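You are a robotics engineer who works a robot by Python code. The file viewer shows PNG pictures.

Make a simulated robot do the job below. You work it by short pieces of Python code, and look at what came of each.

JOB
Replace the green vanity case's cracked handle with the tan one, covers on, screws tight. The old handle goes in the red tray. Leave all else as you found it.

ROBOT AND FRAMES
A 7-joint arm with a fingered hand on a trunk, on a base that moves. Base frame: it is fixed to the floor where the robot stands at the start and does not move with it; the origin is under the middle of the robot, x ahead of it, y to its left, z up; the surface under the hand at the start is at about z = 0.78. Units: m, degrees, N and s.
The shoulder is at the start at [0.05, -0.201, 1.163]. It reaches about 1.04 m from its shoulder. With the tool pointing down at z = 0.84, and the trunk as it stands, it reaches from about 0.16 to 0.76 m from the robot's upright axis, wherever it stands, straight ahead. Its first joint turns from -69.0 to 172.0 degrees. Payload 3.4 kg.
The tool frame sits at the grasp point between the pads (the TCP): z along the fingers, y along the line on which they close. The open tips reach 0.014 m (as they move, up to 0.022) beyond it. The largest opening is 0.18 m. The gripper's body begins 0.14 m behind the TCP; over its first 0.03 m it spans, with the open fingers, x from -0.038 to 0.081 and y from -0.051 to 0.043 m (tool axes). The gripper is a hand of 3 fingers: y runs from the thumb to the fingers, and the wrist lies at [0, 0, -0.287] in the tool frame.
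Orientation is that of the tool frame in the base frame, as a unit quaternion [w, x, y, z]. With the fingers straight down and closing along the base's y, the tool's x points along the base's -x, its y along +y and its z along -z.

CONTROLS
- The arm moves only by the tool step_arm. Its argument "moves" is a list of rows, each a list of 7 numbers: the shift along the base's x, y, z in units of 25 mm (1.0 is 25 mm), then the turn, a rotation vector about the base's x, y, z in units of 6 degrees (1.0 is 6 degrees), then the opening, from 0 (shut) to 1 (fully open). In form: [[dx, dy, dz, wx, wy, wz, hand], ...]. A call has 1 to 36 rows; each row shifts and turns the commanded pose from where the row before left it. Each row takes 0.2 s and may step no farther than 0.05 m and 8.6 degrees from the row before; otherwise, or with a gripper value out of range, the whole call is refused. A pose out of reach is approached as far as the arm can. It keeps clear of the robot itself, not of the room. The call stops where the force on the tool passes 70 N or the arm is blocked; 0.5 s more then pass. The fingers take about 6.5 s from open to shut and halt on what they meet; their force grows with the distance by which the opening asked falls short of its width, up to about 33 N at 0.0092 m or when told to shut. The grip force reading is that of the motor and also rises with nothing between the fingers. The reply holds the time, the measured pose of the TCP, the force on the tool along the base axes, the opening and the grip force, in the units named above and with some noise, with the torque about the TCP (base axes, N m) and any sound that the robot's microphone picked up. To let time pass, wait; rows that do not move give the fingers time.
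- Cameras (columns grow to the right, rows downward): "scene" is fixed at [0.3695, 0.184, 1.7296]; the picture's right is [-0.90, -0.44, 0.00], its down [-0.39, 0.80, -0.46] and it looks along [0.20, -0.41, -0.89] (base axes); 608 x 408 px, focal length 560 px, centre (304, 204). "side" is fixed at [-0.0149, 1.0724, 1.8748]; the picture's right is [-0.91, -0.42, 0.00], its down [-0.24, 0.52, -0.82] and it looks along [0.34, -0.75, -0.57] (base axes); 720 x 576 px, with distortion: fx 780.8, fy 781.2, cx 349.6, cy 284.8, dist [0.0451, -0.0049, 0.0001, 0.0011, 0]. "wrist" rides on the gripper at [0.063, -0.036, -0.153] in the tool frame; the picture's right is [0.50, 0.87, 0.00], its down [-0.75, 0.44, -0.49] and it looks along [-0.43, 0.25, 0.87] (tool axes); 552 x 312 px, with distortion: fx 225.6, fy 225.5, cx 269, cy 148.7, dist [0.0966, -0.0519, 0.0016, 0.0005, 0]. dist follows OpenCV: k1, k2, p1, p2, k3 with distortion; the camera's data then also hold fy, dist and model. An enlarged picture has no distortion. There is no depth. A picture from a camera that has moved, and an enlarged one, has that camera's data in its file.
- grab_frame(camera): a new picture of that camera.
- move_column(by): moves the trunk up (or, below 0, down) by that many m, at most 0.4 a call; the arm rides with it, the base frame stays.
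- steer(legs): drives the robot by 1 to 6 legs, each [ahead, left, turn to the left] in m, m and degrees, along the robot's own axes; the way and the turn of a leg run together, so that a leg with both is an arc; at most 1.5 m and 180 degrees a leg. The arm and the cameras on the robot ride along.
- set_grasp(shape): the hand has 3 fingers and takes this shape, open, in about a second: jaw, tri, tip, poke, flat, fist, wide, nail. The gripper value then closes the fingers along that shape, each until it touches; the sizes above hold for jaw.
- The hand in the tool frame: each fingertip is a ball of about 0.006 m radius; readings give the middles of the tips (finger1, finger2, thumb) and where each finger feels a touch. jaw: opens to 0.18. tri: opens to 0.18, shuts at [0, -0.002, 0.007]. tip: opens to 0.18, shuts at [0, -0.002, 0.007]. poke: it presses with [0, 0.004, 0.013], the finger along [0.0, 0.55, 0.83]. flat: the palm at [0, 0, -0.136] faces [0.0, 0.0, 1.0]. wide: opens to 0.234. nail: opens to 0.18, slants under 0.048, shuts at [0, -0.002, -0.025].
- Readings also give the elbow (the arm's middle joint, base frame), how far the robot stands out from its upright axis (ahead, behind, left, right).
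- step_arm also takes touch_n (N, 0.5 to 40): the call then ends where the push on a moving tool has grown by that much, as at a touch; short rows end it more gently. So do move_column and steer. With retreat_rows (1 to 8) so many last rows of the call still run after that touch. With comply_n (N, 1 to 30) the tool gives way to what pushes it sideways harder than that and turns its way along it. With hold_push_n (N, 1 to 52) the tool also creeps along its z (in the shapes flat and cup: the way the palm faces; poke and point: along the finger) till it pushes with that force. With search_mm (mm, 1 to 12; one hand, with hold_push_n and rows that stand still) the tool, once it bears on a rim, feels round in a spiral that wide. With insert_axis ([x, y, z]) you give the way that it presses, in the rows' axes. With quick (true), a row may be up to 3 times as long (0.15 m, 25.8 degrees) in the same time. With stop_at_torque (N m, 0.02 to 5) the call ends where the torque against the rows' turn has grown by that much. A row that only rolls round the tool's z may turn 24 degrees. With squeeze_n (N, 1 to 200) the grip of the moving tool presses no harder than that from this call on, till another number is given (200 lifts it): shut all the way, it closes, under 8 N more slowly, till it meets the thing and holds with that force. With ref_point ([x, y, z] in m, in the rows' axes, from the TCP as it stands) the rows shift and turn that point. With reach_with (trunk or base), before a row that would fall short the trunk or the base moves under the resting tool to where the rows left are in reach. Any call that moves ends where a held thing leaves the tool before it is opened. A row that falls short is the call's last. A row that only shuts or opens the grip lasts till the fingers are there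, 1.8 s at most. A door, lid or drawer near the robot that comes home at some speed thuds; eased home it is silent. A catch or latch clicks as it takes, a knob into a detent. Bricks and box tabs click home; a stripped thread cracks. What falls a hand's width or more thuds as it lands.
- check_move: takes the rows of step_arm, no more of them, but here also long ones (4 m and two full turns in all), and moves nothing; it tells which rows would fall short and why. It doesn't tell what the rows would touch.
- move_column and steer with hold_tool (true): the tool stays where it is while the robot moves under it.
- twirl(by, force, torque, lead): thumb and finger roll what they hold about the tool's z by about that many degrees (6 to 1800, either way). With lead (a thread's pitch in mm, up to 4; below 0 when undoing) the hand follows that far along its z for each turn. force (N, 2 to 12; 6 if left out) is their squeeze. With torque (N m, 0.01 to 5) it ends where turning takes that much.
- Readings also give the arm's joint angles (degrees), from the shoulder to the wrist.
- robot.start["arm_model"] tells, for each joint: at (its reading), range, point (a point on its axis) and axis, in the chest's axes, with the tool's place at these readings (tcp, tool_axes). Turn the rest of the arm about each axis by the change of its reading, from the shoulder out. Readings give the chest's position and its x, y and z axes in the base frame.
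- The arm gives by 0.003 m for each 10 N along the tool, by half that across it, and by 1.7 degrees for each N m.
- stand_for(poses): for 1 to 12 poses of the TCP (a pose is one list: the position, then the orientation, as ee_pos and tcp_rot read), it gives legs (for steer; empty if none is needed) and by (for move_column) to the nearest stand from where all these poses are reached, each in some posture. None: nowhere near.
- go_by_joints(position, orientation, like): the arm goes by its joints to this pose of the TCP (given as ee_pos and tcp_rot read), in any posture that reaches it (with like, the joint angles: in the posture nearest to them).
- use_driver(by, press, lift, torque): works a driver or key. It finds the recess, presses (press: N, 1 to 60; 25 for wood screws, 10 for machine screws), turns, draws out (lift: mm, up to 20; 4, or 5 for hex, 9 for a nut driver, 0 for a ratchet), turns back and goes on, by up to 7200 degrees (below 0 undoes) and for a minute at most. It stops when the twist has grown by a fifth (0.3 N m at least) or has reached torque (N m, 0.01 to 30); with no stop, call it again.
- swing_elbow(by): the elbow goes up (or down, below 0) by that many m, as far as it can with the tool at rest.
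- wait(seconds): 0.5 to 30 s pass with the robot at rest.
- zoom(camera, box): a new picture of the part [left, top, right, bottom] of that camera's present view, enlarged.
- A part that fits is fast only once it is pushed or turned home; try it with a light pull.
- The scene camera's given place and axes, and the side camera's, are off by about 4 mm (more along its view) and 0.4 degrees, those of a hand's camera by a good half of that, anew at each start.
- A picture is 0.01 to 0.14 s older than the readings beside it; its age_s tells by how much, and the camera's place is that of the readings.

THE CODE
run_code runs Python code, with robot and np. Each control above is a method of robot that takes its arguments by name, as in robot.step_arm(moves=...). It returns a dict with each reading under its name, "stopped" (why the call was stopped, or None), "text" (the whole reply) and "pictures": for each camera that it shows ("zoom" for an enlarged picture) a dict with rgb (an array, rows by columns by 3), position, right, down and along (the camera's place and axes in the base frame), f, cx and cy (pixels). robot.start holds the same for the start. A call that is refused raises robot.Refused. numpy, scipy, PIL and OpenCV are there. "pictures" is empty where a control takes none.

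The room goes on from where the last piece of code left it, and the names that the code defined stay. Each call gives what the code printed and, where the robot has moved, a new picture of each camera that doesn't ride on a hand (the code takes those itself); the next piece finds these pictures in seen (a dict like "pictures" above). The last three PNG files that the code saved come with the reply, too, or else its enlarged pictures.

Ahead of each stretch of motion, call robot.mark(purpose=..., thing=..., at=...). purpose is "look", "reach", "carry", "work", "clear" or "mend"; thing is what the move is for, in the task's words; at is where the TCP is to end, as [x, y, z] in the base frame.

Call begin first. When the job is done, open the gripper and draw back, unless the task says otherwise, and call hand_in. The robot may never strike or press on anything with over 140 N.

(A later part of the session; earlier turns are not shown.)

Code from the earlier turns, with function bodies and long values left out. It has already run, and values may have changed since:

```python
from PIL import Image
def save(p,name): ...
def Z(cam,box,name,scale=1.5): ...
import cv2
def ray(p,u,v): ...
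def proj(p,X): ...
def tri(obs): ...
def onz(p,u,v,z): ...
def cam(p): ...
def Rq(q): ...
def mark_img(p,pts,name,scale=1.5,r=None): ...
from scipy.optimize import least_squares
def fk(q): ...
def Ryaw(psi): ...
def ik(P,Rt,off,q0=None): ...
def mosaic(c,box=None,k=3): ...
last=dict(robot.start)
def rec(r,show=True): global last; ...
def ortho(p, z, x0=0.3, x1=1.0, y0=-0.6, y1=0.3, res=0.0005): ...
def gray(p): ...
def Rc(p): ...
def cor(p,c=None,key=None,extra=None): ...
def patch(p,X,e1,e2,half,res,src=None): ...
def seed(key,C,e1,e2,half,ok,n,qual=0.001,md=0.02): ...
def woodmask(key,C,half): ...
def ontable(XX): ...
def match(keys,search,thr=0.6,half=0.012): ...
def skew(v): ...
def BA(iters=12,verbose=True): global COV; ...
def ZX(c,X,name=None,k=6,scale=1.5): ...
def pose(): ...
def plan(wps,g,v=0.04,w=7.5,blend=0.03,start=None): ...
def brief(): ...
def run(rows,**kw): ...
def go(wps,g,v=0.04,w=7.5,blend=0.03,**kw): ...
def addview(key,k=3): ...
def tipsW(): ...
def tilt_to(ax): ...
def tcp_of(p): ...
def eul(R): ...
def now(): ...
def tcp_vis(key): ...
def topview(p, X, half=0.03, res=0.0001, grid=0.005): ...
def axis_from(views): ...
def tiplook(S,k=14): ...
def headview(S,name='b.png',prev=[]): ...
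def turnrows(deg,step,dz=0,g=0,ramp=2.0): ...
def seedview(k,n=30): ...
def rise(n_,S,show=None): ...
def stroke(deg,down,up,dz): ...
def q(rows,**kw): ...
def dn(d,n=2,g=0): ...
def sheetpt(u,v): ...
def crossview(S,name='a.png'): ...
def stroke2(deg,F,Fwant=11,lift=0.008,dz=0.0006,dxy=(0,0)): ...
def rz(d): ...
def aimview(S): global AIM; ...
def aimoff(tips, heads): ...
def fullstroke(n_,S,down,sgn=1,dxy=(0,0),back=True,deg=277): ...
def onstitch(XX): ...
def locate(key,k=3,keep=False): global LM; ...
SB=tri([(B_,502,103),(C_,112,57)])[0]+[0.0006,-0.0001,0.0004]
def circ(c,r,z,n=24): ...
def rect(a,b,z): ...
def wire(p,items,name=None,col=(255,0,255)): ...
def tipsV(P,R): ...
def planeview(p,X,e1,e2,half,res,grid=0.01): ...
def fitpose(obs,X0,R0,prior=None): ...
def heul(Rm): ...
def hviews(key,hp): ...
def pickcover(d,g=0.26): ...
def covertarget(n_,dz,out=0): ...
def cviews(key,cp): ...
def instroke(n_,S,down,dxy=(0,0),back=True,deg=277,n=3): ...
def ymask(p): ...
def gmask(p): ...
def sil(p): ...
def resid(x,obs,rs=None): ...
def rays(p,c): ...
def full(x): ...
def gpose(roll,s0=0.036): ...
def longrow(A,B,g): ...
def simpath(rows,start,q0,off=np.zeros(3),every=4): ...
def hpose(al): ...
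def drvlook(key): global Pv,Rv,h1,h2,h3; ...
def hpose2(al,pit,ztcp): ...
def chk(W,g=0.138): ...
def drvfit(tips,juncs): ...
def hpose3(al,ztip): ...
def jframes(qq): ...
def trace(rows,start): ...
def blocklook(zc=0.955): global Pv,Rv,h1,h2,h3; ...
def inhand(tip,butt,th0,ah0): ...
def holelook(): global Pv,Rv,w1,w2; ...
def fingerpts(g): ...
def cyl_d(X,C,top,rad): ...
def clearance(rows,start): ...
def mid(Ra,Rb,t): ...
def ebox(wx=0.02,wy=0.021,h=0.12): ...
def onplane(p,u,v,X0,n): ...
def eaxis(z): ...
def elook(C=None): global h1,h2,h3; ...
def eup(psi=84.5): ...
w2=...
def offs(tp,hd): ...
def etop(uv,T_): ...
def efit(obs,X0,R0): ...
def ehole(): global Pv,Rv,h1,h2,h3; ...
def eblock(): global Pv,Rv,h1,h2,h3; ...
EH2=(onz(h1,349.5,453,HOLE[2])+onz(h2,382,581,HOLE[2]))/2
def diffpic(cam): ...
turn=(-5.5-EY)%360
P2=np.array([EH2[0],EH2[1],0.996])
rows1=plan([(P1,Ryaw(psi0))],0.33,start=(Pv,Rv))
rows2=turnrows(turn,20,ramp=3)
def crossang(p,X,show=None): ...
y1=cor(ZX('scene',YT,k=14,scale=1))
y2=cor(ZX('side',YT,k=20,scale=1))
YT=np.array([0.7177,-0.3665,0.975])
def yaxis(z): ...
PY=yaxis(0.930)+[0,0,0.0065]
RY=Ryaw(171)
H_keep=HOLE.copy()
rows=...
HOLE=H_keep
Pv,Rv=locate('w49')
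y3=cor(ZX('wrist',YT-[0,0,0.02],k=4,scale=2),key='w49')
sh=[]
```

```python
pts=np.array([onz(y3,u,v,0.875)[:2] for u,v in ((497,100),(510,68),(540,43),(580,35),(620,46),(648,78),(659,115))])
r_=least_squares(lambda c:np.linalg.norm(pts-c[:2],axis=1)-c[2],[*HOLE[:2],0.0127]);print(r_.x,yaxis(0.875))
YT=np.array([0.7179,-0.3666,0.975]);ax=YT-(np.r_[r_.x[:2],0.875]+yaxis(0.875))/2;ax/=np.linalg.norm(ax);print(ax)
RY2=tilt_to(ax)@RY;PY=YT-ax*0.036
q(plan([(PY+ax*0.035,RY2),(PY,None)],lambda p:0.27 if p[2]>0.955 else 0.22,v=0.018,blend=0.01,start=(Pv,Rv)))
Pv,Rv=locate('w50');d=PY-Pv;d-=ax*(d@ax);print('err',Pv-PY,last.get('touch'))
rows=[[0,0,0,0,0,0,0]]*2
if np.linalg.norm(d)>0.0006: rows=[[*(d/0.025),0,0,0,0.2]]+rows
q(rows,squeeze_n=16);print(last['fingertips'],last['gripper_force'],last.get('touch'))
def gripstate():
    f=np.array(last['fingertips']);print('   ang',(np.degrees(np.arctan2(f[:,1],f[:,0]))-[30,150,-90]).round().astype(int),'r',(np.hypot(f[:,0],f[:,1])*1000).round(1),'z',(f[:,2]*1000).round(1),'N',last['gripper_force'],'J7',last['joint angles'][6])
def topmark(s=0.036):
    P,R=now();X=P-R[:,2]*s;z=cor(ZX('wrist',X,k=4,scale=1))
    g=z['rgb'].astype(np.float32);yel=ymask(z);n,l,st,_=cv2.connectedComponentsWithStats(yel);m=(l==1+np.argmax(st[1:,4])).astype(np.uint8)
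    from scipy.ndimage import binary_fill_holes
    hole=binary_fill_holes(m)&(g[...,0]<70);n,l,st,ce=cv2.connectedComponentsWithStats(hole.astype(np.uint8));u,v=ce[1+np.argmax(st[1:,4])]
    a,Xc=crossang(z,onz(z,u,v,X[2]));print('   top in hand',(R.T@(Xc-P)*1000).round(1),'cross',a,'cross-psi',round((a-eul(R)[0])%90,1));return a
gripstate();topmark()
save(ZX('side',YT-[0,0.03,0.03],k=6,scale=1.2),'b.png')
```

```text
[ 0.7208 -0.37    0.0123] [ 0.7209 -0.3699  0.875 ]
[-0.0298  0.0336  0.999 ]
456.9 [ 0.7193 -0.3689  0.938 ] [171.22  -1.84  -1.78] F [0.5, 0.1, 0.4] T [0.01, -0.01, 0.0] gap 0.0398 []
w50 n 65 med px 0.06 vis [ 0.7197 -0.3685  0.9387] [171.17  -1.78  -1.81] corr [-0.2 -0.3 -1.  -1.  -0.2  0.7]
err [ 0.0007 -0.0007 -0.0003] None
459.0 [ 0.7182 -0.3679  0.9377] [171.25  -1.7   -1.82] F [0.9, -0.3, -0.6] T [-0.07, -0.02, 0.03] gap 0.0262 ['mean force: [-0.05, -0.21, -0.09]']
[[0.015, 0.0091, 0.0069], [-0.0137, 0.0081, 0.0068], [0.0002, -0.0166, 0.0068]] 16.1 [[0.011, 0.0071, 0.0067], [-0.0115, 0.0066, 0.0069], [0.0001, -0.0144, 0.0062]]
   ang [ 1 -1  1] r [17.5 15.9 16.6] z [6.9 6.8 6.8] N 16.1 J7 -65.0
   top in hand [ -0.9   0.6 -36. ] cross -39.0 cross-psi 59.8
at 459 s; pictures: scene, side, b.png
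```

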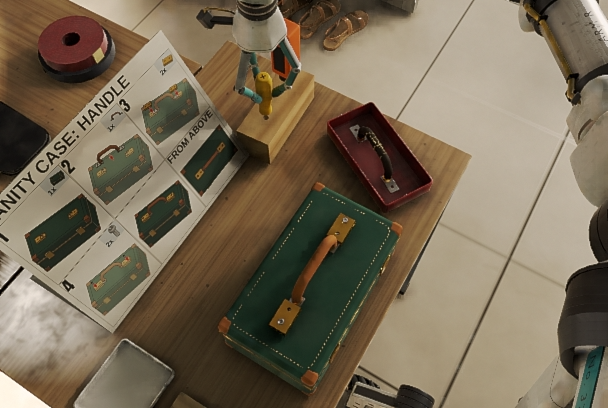

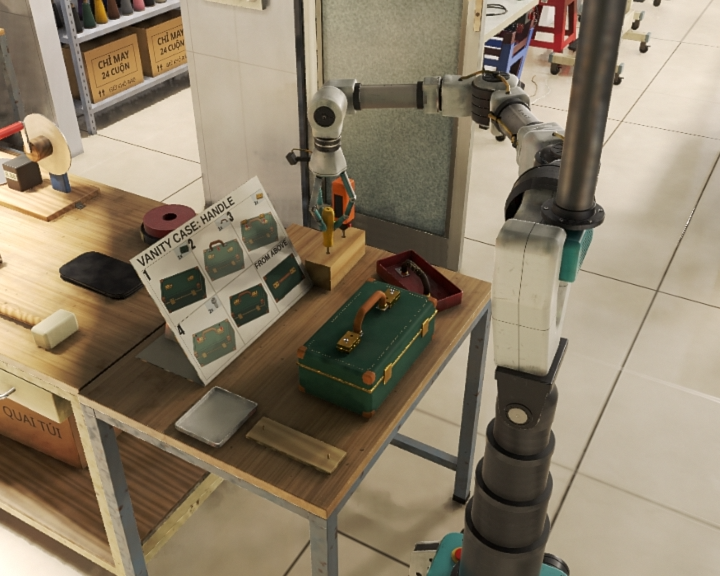

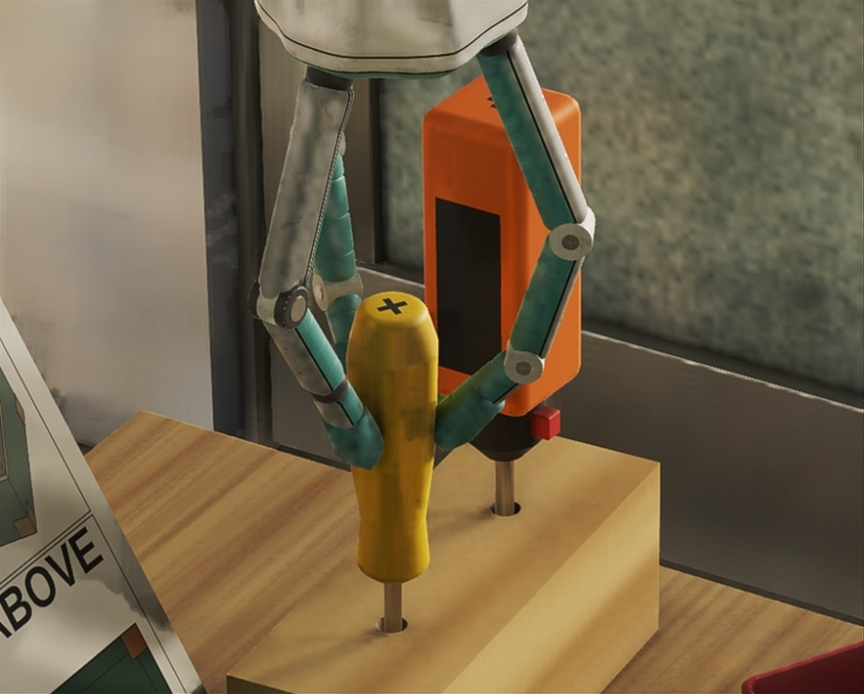

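```python
Pv,Rv=now();P1=np.array([SB[0],SB[1],1.073]);R1=Ryaw(285)
rows=plan([(Pv+ax*0.095,None),(P1+[0.06,-0.045,0.008],Ryaw(262)),(P1,R1)],0,v=0.03,w=8.4,blend=0.022,start=(Pv,Rv))
yt=np.array([0,0,0.153]);print(np.array([P+R@yt for P,R in trace(rows,(Pv,Rv))]).round(3).tolist())
t=robot.check_move(moves=rows)['text'];print(t[:60])
robot.mark(purpose="carry",thing="yellow screwdriver to the right screw",at=[float(SB[0]),float(SB[1]),1.063])
q(rows);gripstate();topmark()
Pv,Rv=locate('w51');z1,z2,z3=tiplook(SB+[0,0,0.002])
```

```text
[[0.722, -0.372, 0.796], [0.722, -0.372, 0.818], [0.721, -0.371, 0.847], [0.716, -0.367, 0.874], [0.705, -0.359, 0.884], [0.69, -0.349, 0.888], [0.675, -0.338, 0.892], [0.66, -0.328, 0.897], [0.644, -0.317, 0.901], [0.629, -0.307, 0.905], [0.613, -0.296, 0.91], [0.598, -0.286, 0.914], [0.582, -0.276, 0.918], [0.566, -0.266, 0.922], [0.551, -0.256, 0.926], [0.531, -0.242, 0.926], [0.51, -0.226, 0.923], [0.494, -0.214, 0.921], [0.486, -0.208, 0.92]]
every row is in reach
fingertips at the last pose, as now be
464.2 [ 0.4865 -0.2095  1.0725] [-75.32   0.38   0.19] F [-0.7, 0.0, -0.3] T [0.02, 0.01, 0.01] gap 0.0261 []
   ang [ 6 -3  1] r [16.6 17.1 16.6] z [6.7 7.1 6.8] N 16.1 J7 -138.7
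   top in hand [ -1.    1.6 -36. ] cross -14.8 cross-psi 60.5
w51 n 98 med px 0.05 vis [ 0.4864 -0.2091  1.0726] [-75.33   0.4    0.22] corr [ 0.3 -0.2 -0.3  0.4 -0.   0.1]
[(408, 608, 3), (579, 720, 3), (315, 552, 3)]
at 464 s; pictures: scene, side, a.png
```

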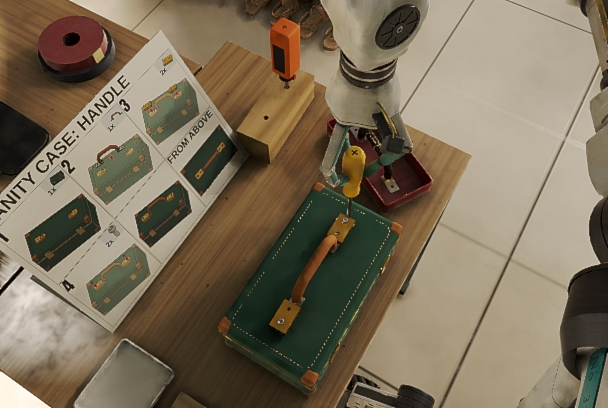

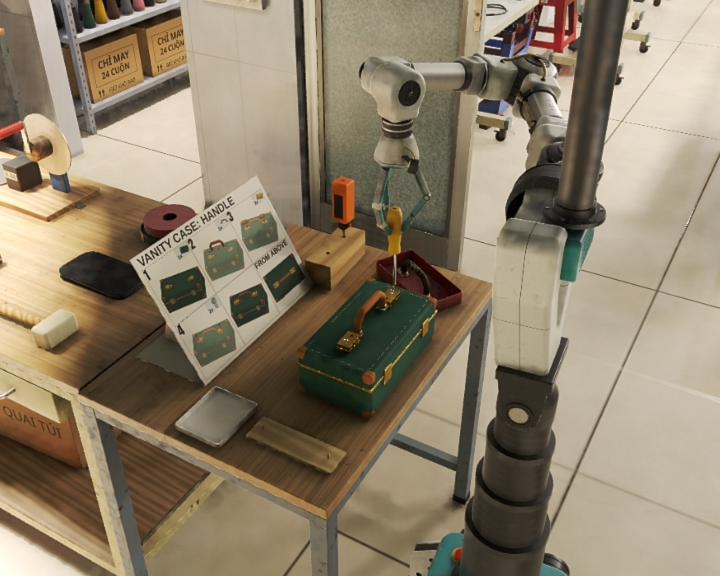

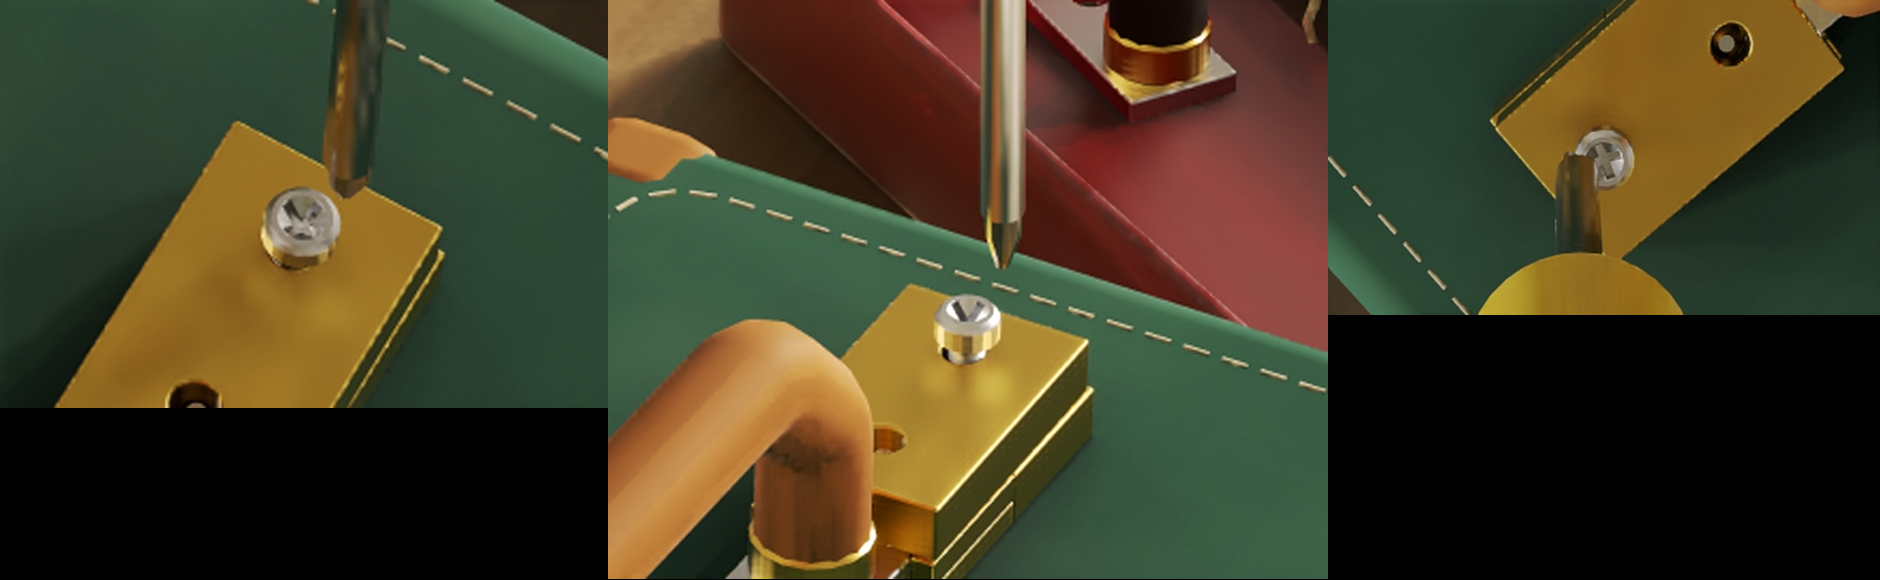

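```python
T_,H_=offs([(347,196),(1003,267),(1575,158)],[(302,218),(968,311),(1606,163)])
d=H_-T_;print('tip in hand',Rv.T@(T_-Pv))
rows=[[d[0]/0.05,d[1]/0.05,(d[2]+0.003)/0.05,0,0,0,0]]*2+dn(0.0065,3)
robot.mark(purpose="work",thing="right screw",at=[float(SB[0]),float(SB[1]),1.060])
r=q(rows,touch_n=4);gripstate();topmark()
Pv,Rv=locate('w52');z1,z2,z3=tiplook(SB+[0,0,0.002])
```

```text
tip [ 0.4818 -0.2095  0.9195] [0.0004 0.0001 0.0003] head [ 0.4865 -0.2082  0.9118] [0.0004 0.0002 0.0005] tip-head mm [-4.6 -1.3  7.8]
tip in hand [-0.0001 -0.0037  0.1531]
466.1 [ 0.491  -0.2059  1.0653] [-75.28  -0.18   0.02] F [-0.8, 0.9, 1.4] T [-0.03, 0.02, 0.0] gap 0.0262 ["stopped in row 5: the force on the tool changed by as much as was asked; the commanded pose now lies on the row's line, as far along as the tool got"]
   ang [ 6 -3  1] r [16.6 17.1 16.6] z [6.7 7.1 6.8] N 16.0 J7 -138.4
   top in hand [ -1.    1.7 -36. ] cross -14.8 cross-psi 60.5
w52 n 98 med px 0.05 vis [ 0.4914 -0.2062  1.0647] [-75.33  -0.2    0.01] corr [ 0.2  0.1  1.  -0.3 -0.3  0.5]
[(408, 608, 3), (579, 720, 3), (315, 552, 3)]
at 466 s; pictures: scene, side, a.png
```

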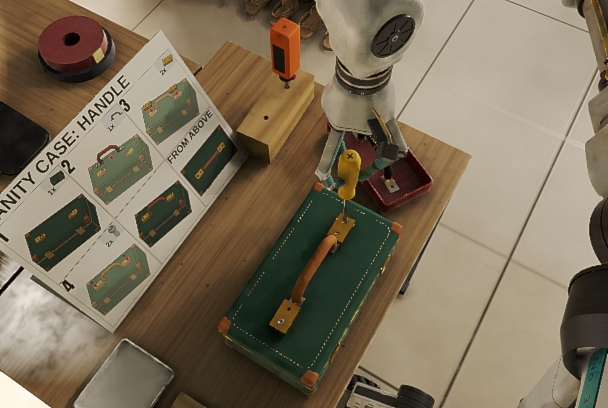

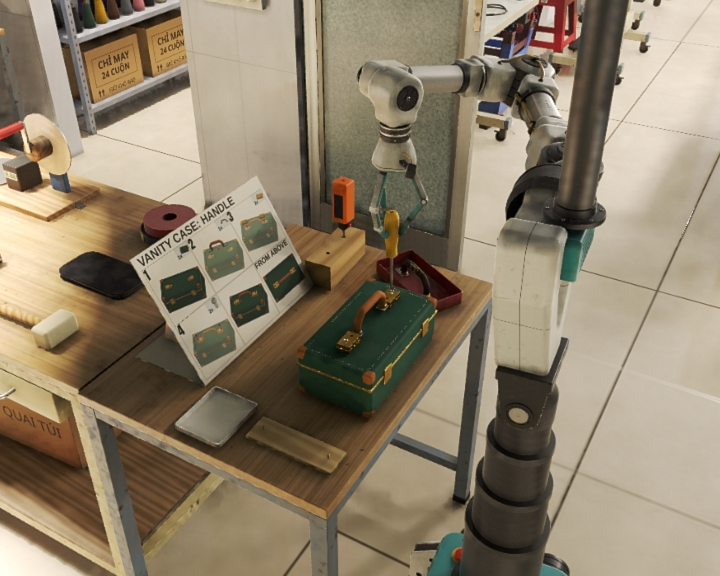

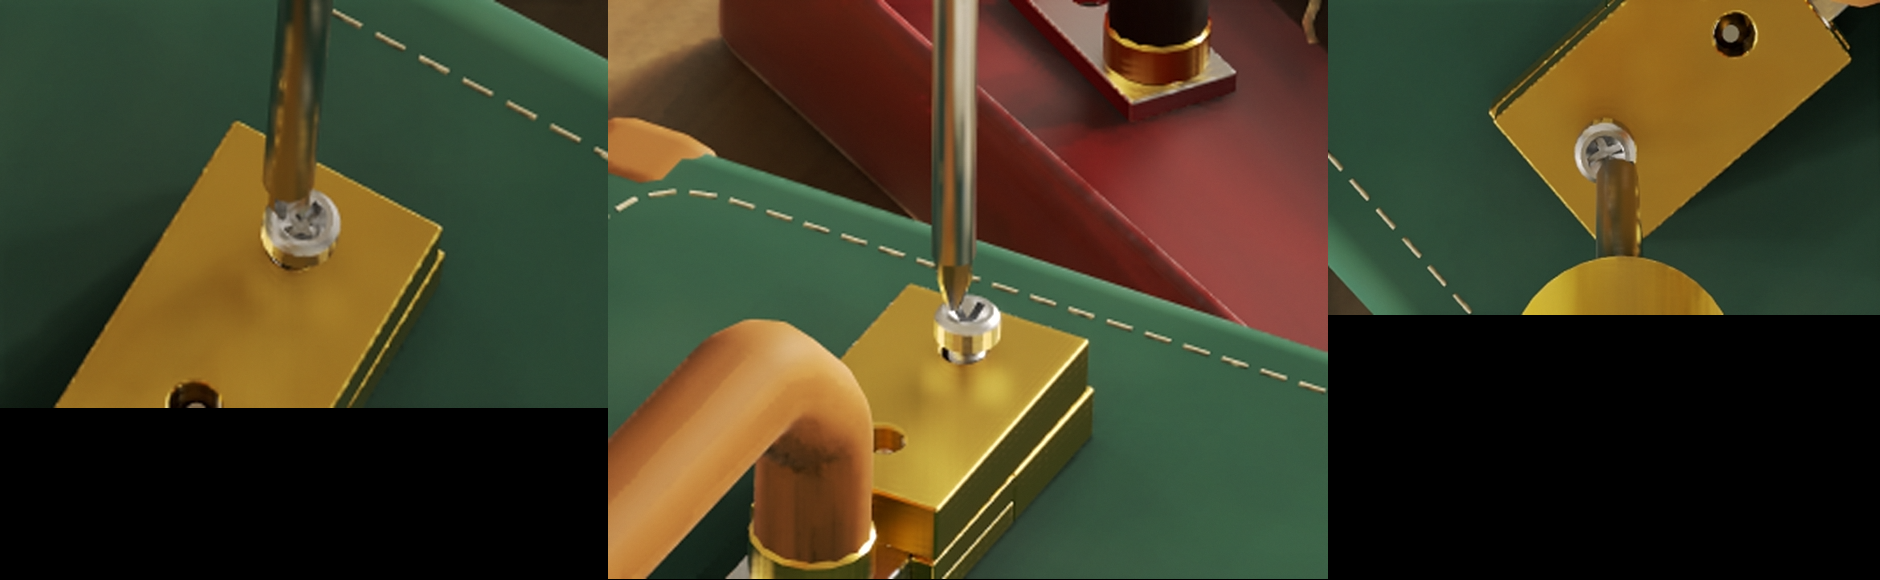

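```python
T_,H_=offs([(285,213),(954,312),(1617,166)],[(302,218),(968,311),(1606,153)])
d1_=(H_-T_)[:2];d2_=(SB-Pv)[:2]-d1_;print(d1_,d2_)
rows=[[d1_[0]/0.025,d1_[1]/0.025,0.0005/0.025,0,0,0,0]]+dn(0.0045,2)+[[d2_[0]/0.05,d2_[1]/0.05,-0.0004/0.025,0,0,0,0]]*2
r=q(rows);gripstate();topmark()
Pv,Rv=locate('w53');z1,z2,z3=tiplook(SB+[0,0,0.002])
```

```text
tip [ 0.4882 -0.2077  0.9116] [0.0001 0.0002 0.0003] head [ 0.4859 -0.2073  0.9127] [0.0003 0.0001 0.0002] tip-head mm [ 2.3 -0.4 -1.1]
[-0.0023  0.0004] [-0.003  -0.0019]
467.6 [ 0.4866 -0.207   1.0639] [-75.28  -0.43   0.08] F [-0.1, 1.1, 8.8] T [0.03, -0.04, -0.02] gap 0.0264 []
   ang [1 0 1] r [15.7 16.  16.6] z [6.4 6.8 6.8] N 16.5 J7 -138.3
   top in hand [ -1.4   0.2 -36. ] cross -15.2 cross-psi 60.1
w53 n 95 med px 0.05 vis [ 0.4863 -0.2077  1.0639] [-75.35  -0.42   0.09] corr [-0.6  0.2  0.2  0.1 -0.5  0.9]
[(408, 608, 3), (579, 720, 3), (315, 552, 3)]
at 468 s; pictures: scene, side, a.png
```

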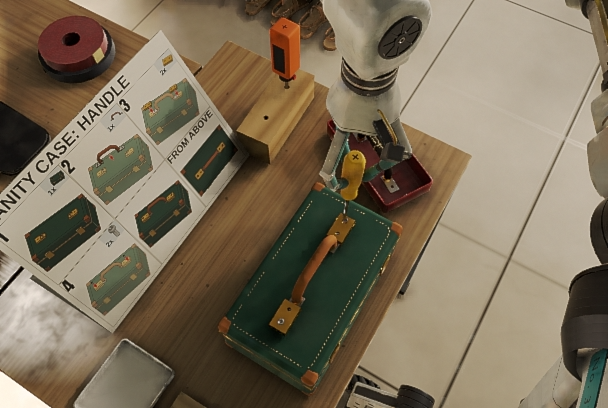

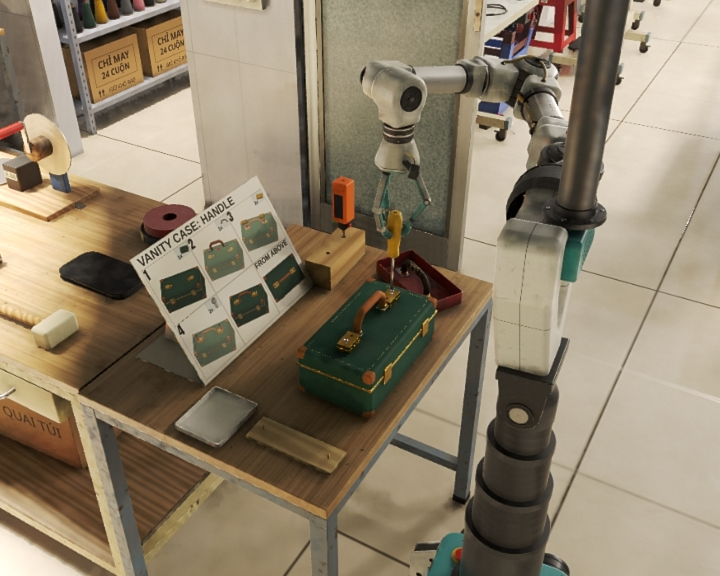

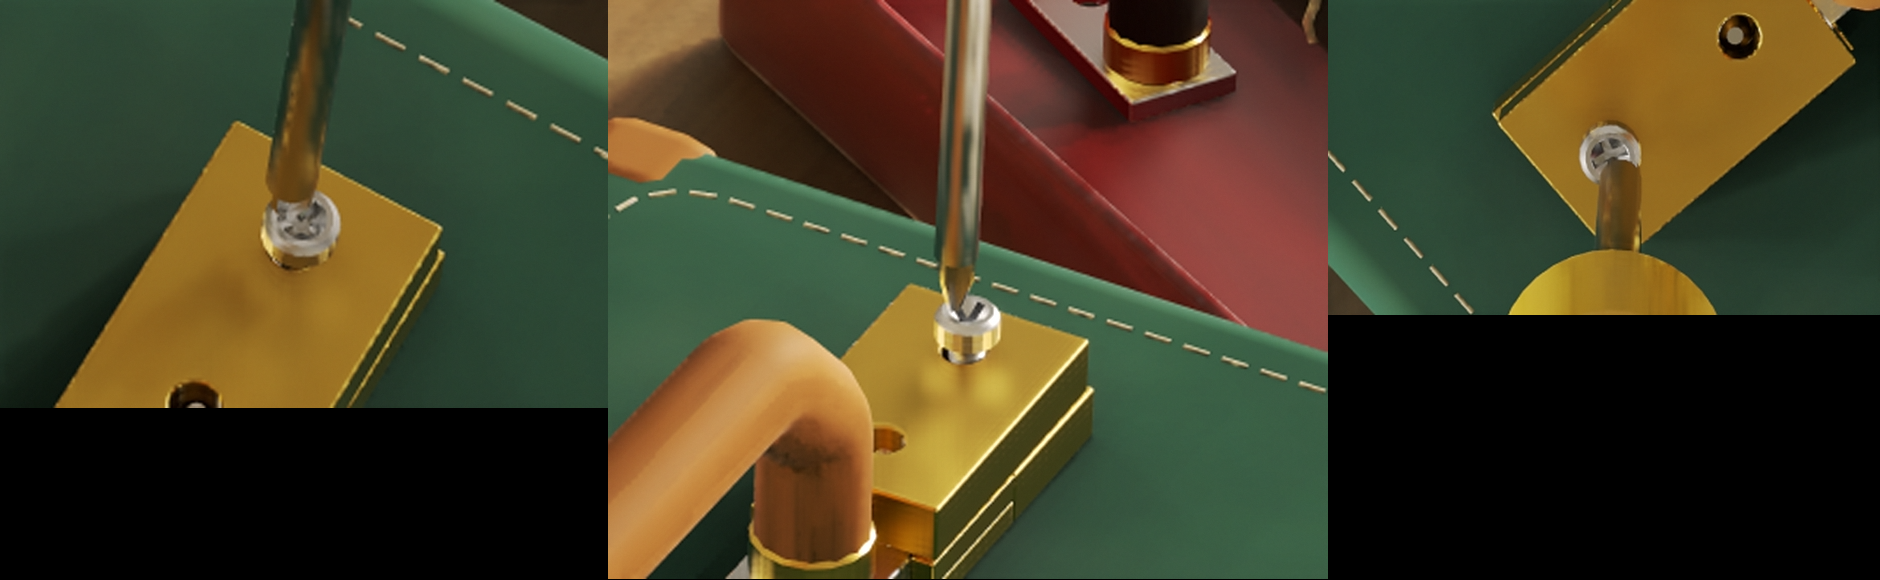

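```python
r=q(turnrows(-30,10,ramp=2),stop_at_torque=0.15);gripstate();topmark()
z1,z2,z3=tiplook(SB+[0,0,0.002])
```

```text
468.9 [ 0.4855 -0.2078  1.0632] [-105.12   -0.47    0.16] F [-0.9, -0.3, 11.5] T [-0.03, -0.01, -0.01] gap 0.027 []
   ang [-1  0  1] r [17.1 16.  16.6] z [6.5 6.8 6.8] N 15.7 J7 -108.6
   top in hand [ -1.3  -0.1 -36. ] cross -44.8 cross-psi 60.3
[(408, 608, 3), (579, 720, 3), (315, 552, 3)]
at 469 s; pictures: scene, side, a.png
```

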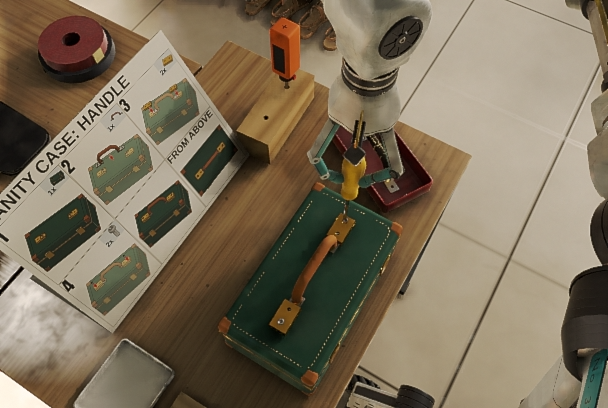

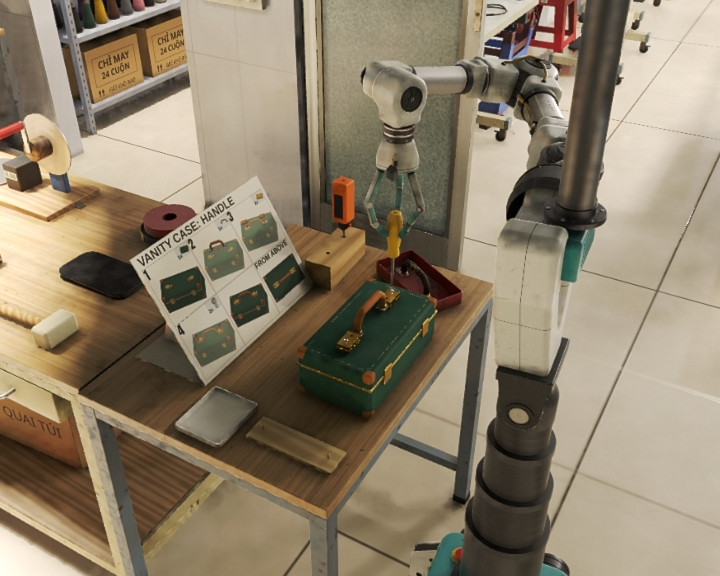

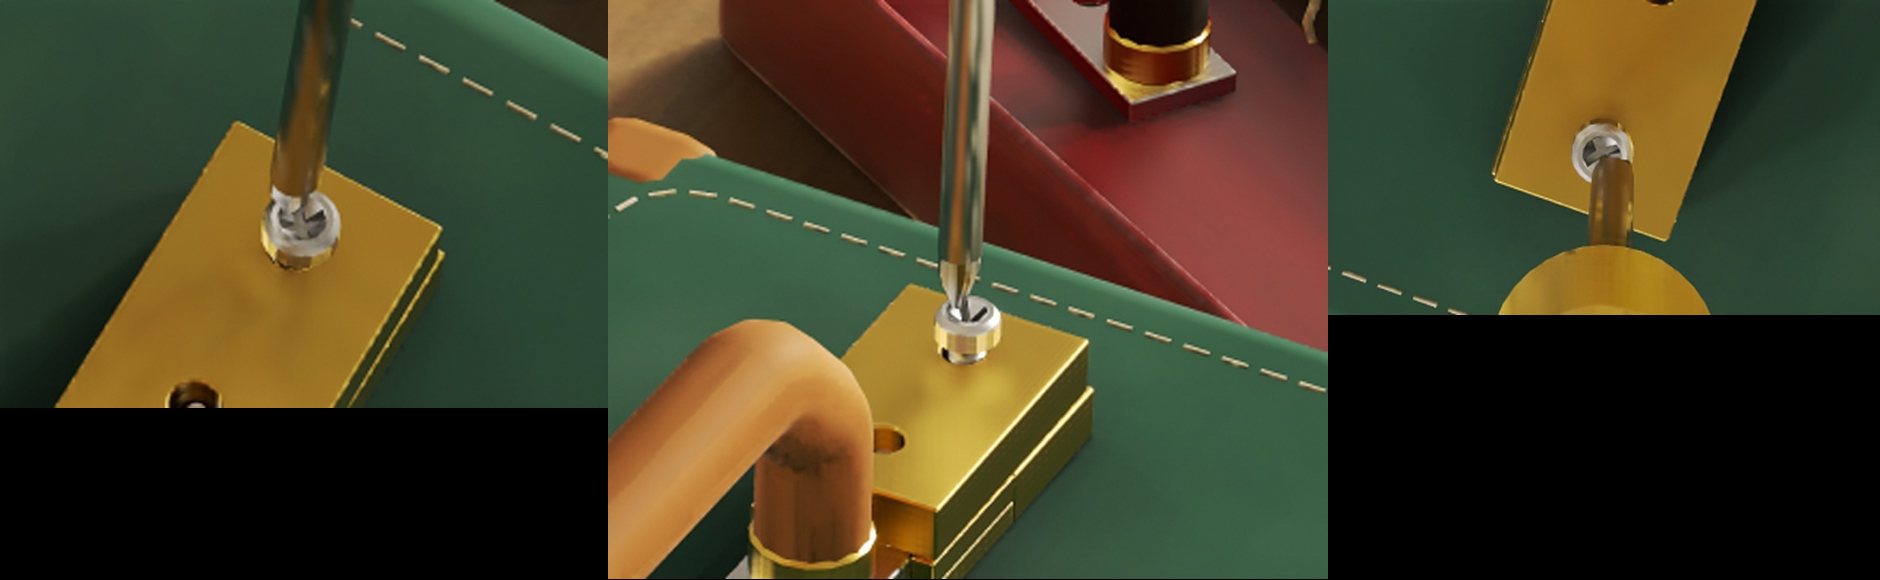

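```python
r=q(turnrows(-247,20,-0.001,ramp=3),stop_at_torque=0.15);gripstate();topmark();print(rise('B',SB))
z1,z2,z3=tiplook(SB+[0,0,0.002])
```

```text
472.5 [ 0.4849 -0.2091  1.0636] [ 7.98 -0.01  0.12] F [0.1, -0.2, 10.8] T [0.0, 0.02, 0.0] gap 0.0271 []
   ang [ 1  0 -2] r [16. 16. 18.] z [6.6 6.8 6.1] N 15.4 J7 137.4
   top in hand [ -1.6  -0.7 -36. ] cross -22.6 cross-psi 59.4
(0.002, 0.0, 0.94)
[(408, 608, 3), (579, 720, 3), (315, 552, 3)]
at 473 s; pictures: scene, side, a.png
```

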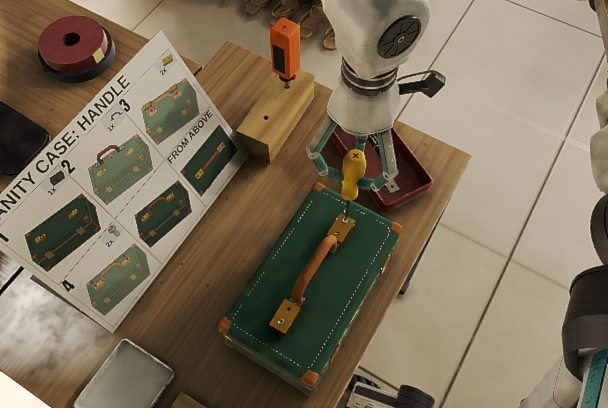

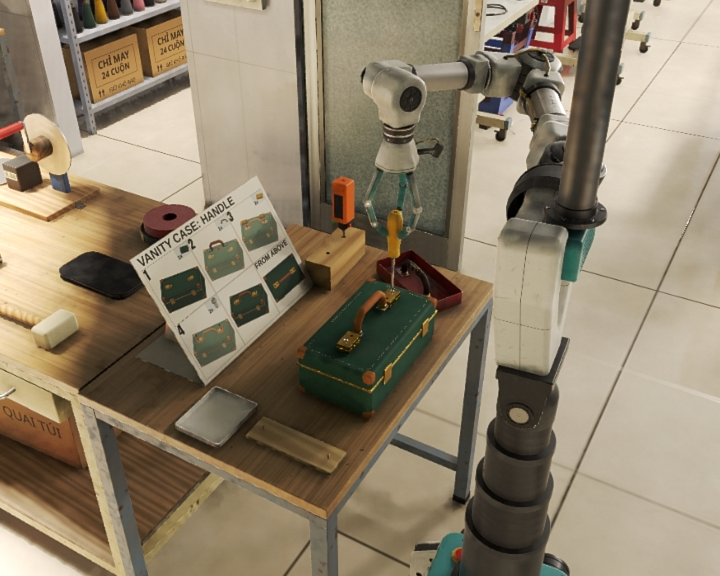

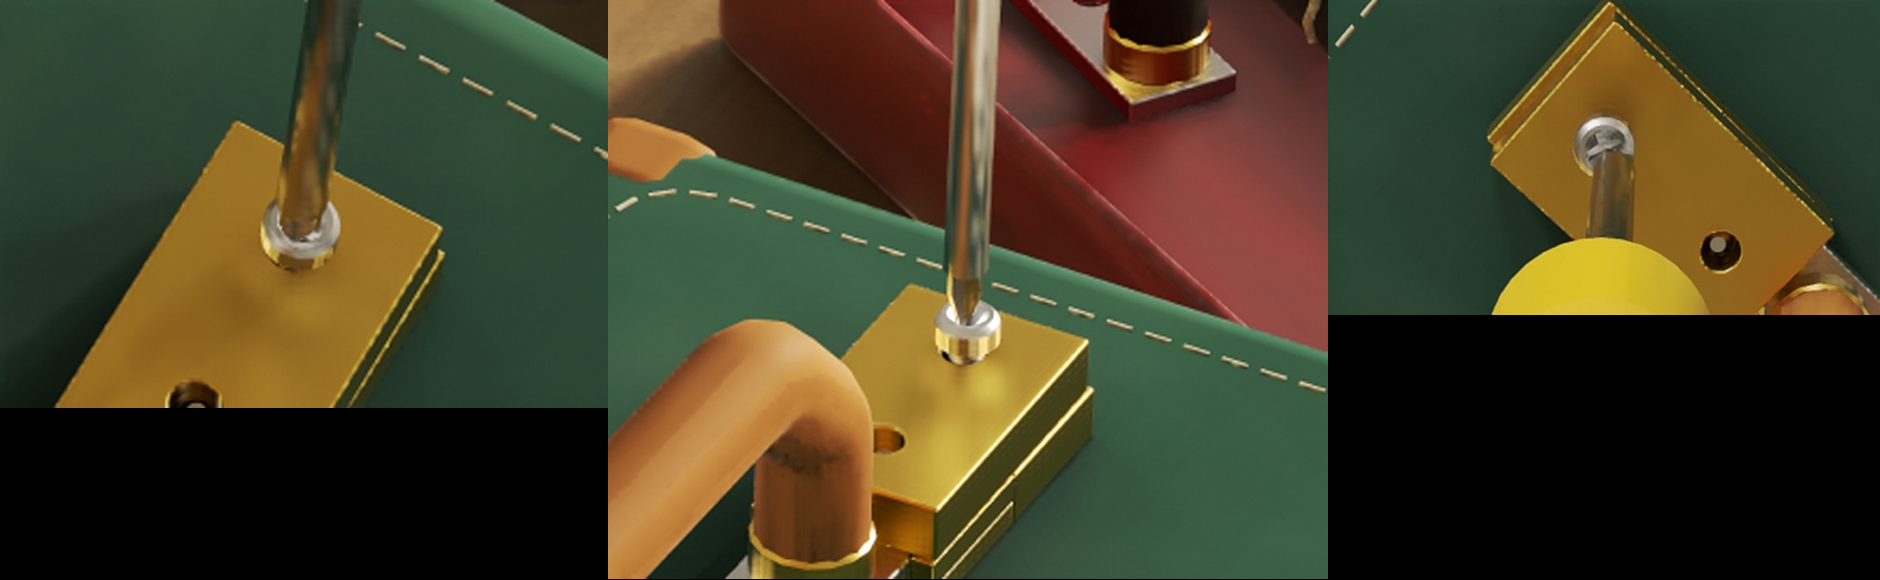

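```python
def rollback(n_,S,deg=277,extra=0.0035):
    F=max(0,last['contact_force'][2]);up=extra+0.00035*F
    r=q(dn(-up,3)+turnrows(deg,21,ramp=3.5));gripstate();topmark();h=rise(n_,S);print('   rise',h)
    aimview(S+[0,0,h[0]]);return h
h=rollback('B',SB)
```

```text
477.0 [ 0.486  -0.2077  1.0658] [-74.98   0.09   0.01] F [1.4, 0.1, -0.9] T [0.0, -0.02, 0.01] gap 0.0262 []
   ang [1 2 0] r [16.  17.  16.4] z [6.6 6.7 6.5] N 16.3 J7 -138.4
   top in hand [ -1.7   0.7 -36. ] cross -15.2 cross-psi 59.8
   rise (0.0021000000000000003, 0.0001, 0.95)
at 477 s; pictures: scene, side, a.png
```

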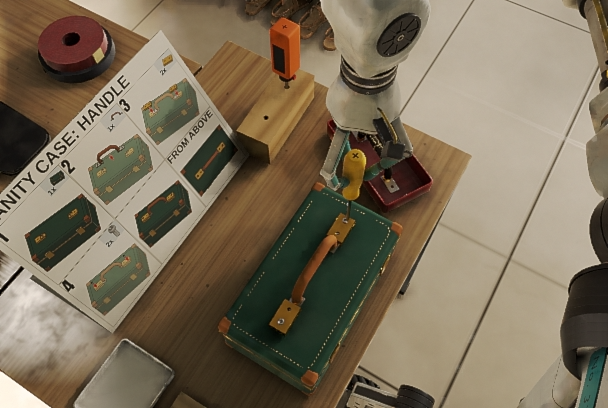

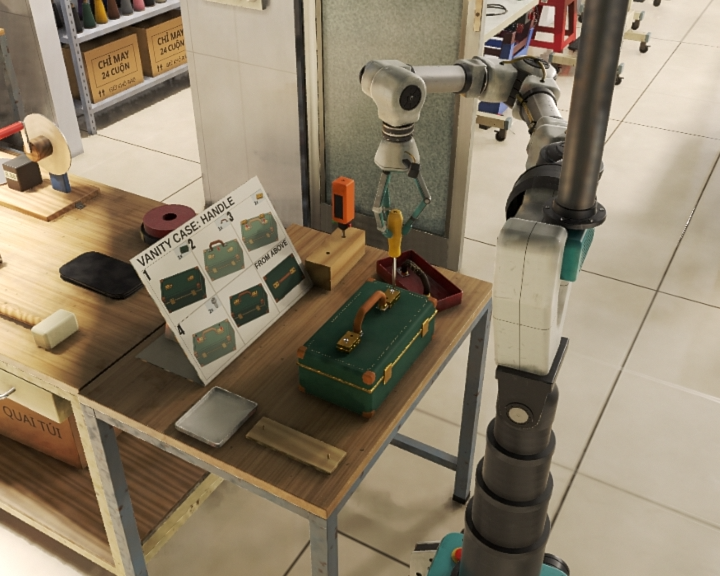

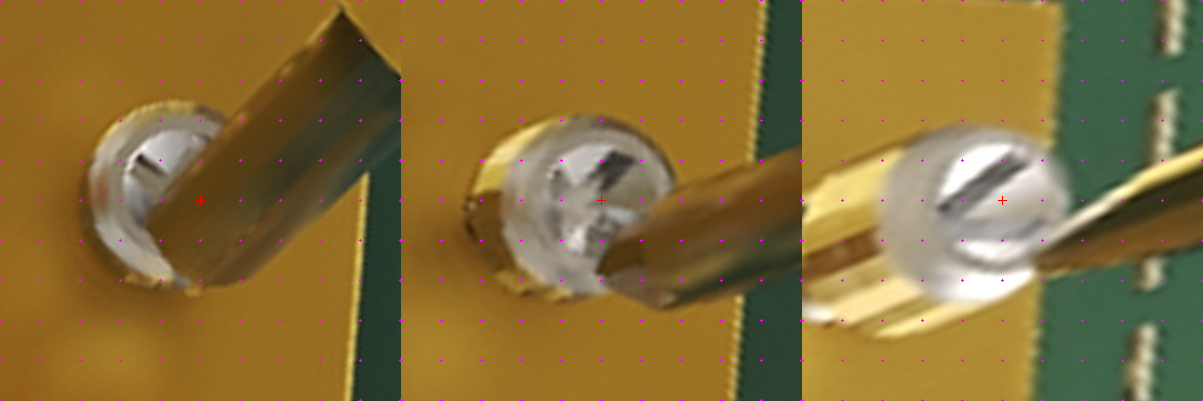

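```python
x=aimoff([(178,258),(603,275),(1035,262)],[(183,193),(597,203),(990,203)])
def setin(x,S,force=10,depth=0.002):
    rows=[[-x[0]/0.05,-x[1]/0.05,0,0,0,0,0]]*2+dn(x[2]+depth+0.00035*force,3)
    r=q(rows);gripstate();topmark()
setin(x,SB,force=8)
z1,z2,z3=tiplook(SB+[0,0,0.002])
```

```text
tip-head mm [-3.8  0.6  2.1] res [-0.3  0.   0.1 -0.1  0.2  0.1]
478.3 [ 0.49   -0.2077  1.0628] [-75.01   0.    -0.13] F [-0.6, -0.3, 5.3] T [0.0, 0.01, -0.01] gap 0.0264 []
   ang [1 2 0] r [16.  17.  16.4] z [6.6 6.7 6.5] N 16.2 J7 -138.8
   top in hand [ -2.1   1.  -36. ] cross -15.3 cross-psi 59.7
[(408, 608, 3), (579, 720, 3), (315, 552, 3)]
at 478 s; pictures: scene, side, a.png
```

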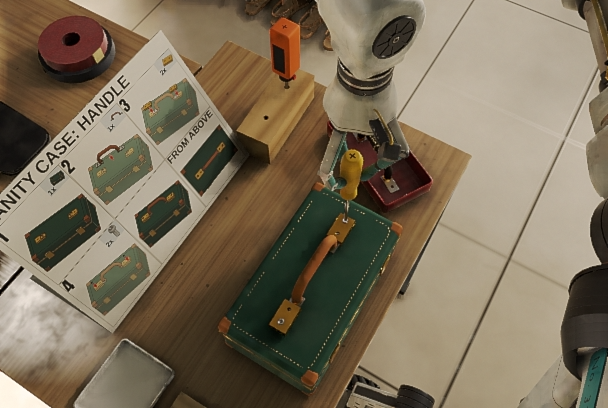

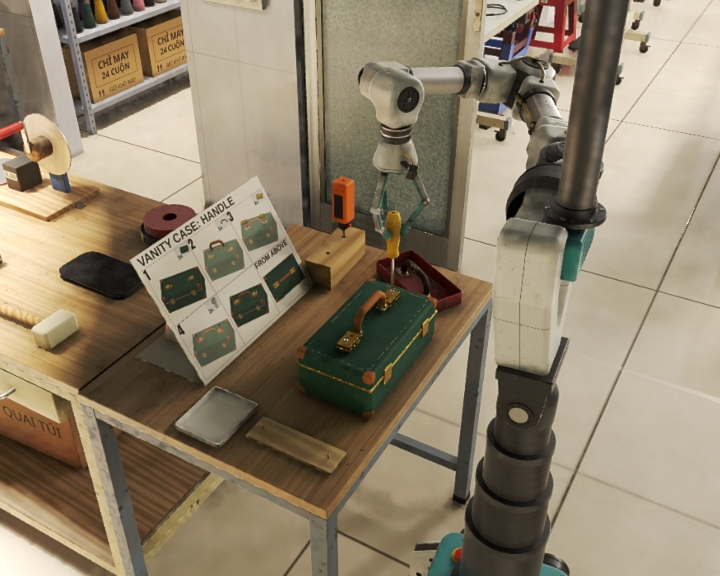

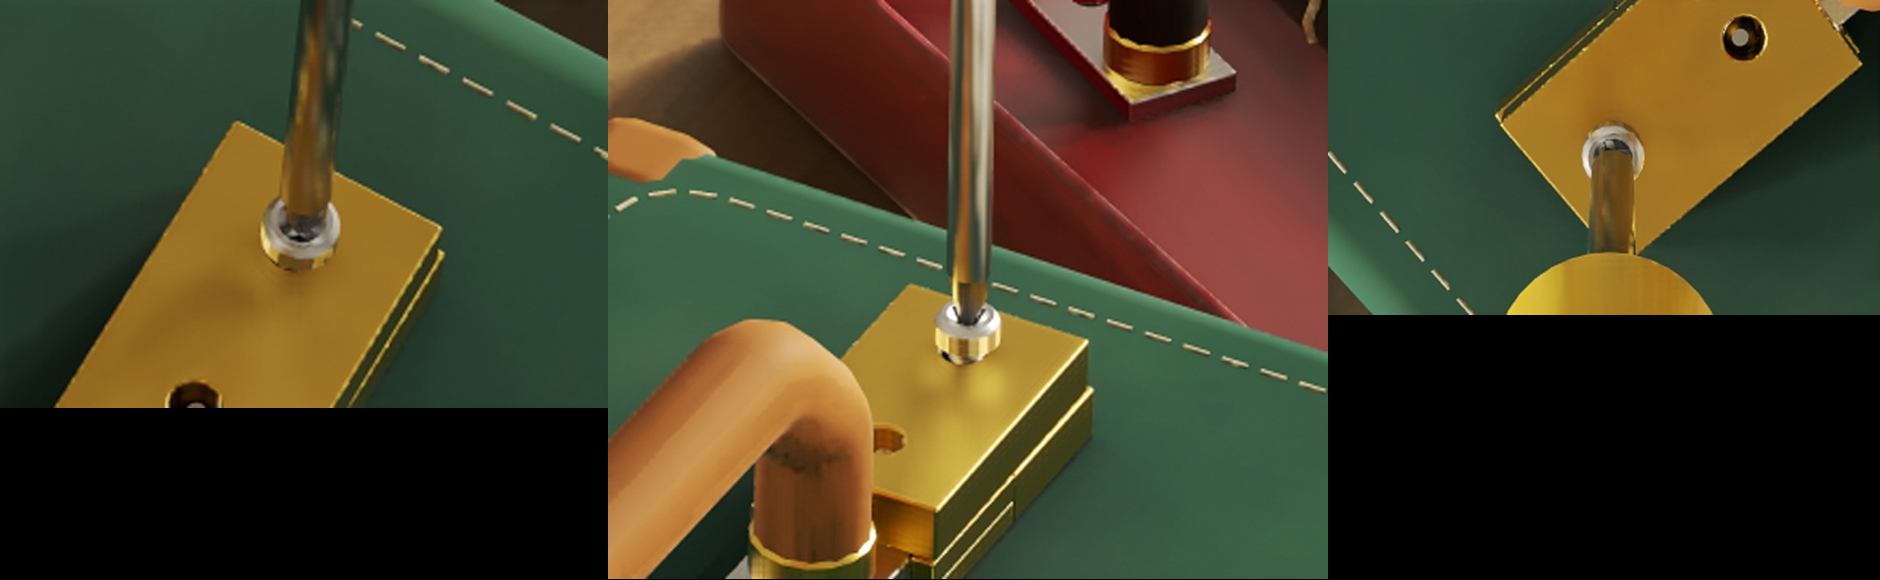

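```python
def stroke(n_,S,deg=277,force=11,lim=0.15,pre=[],d=None,dz=None):
    if d is None: d=(S-now()[0])[:2]
    if dz is None: dz=0.00035*(force-last['contact_force'][2])
    rows=[list(r_) for r_ in turnrows(-deg,21,-0.0008*deg/360,ramp=3.5)]
    for r_ in rows[:3]: r_[0]+=d[0]/0.075;r_[1]+=d[1]/0.075
    rows=pre+[[d[0]/0.05,d[1]/0.05,-dz/0.05,0,0,0,0]]*2+turnrows(-deg,21,-0.0008*deg/360,ramp=3.5)
    r=q(rows,stop_at_torque=lim);gripstate();topmark();h=rise(n_,S);print('   rise',h);return r,h
r,h=stroke('B',SB)
if not r['stopped']: h=rollback('B',SB)
```

```text
482.5 [ 0.4852 -0.2091  1.0611] [ 8.04 -0.18  0.18] F [-0.1, -0.4, 9.5] T [-0.02, 0.0, -0.03] gap 0.0268 []
   ang [ 1 -1  0] r [16.  16.1 16.4] z [6.6 6.6 6.5] N 15.6 J7 137.6
   top in hand [ -1.6   0.2 -36. ] cross -21.7 cross-psi 60.3
   rise (0.0013000000000000002, 0.0001, 0.94)
486.9 [ 0.485  -0.2087  1.065 ] [-75.05   0.02   0.3 ] F [0.4, -0.8, 0.2] T [0.0, 0.0, 0.01] gap 0.0264 []
   ang [ 1  1 -2] r [16.  15.1 18.1] z [6.6 6.4 6.4] N 16.2 J7 -138.6
   top in hand [ -1.4   0.4 -36. ] cross -15.0 cross-psi 60.0
   rise (0.0011, 0.0001, 0.86)
at 487 s; pictures: scene, side, a.png
```

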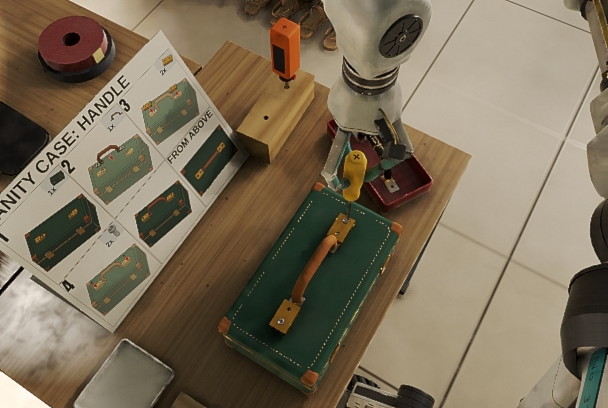

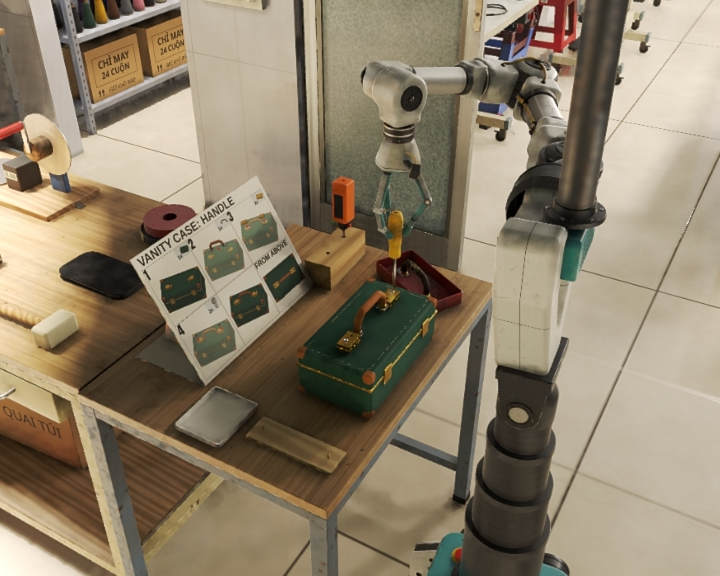

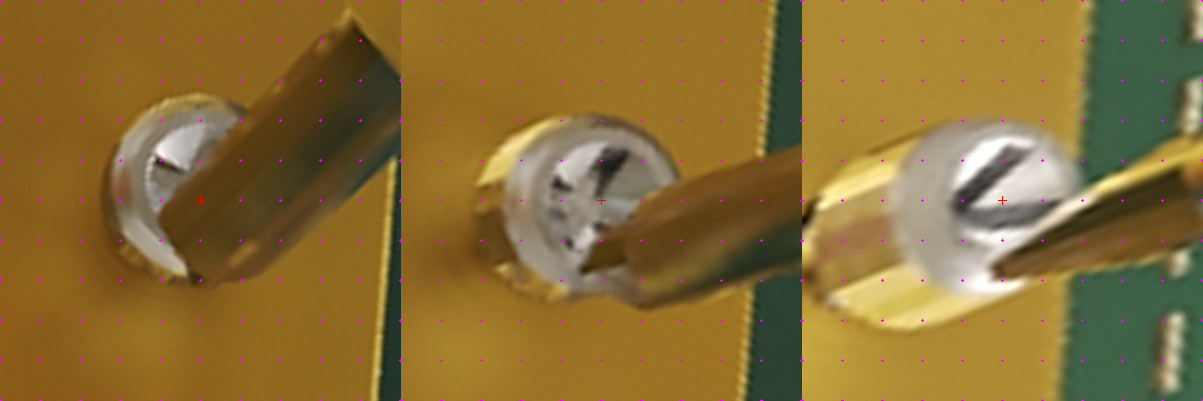

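```python
x=aimoff([(183,250),(584,268),(996,272)],[(200,186),(598,202),(1002,198)])
def setin(x,S,force=8,depth=0.0025):
    up=max(0,0.002-x[2])
    rows=[[-x[0]/0.05,-x[1]/0.05,up/0.025,0,0,0,0],[-x[0]/0.05,-x[1]/0.05,0,0,0,0,0]]+dn(x[2]+up+depth+0.00035*force,3)
    r=q(rows);gripstate();topmark()
setin(x,SB)
z1,z2,z3=tiplook(SB+[0,0,0.002])
```

```text
tip-head mm [-3.5  0.8  0.3] res [-0.2 -0.1 -0.1 -0.   0.4  0.1]
488.4 [ 0.4893 -0.2099  1.061 ] [-75.04  -0.08   0.34] F [0.2, 0.0, 6.6] T [-0.01, 0.01, -0.03] gap 0.0265 []
   ang [1 1 1] r [16.  16.7 17.4] z [6.6 5.4 6.3] N 15.8 J7 -139.1
   top in hand [ -1.9   1.1 -36. ] cross -15.0 cross-psi 60.0
[(408, 608, 3), (579, 720, 3), (315, 552, 3)]
at 488 s; pictures: scene, side, a.png
```

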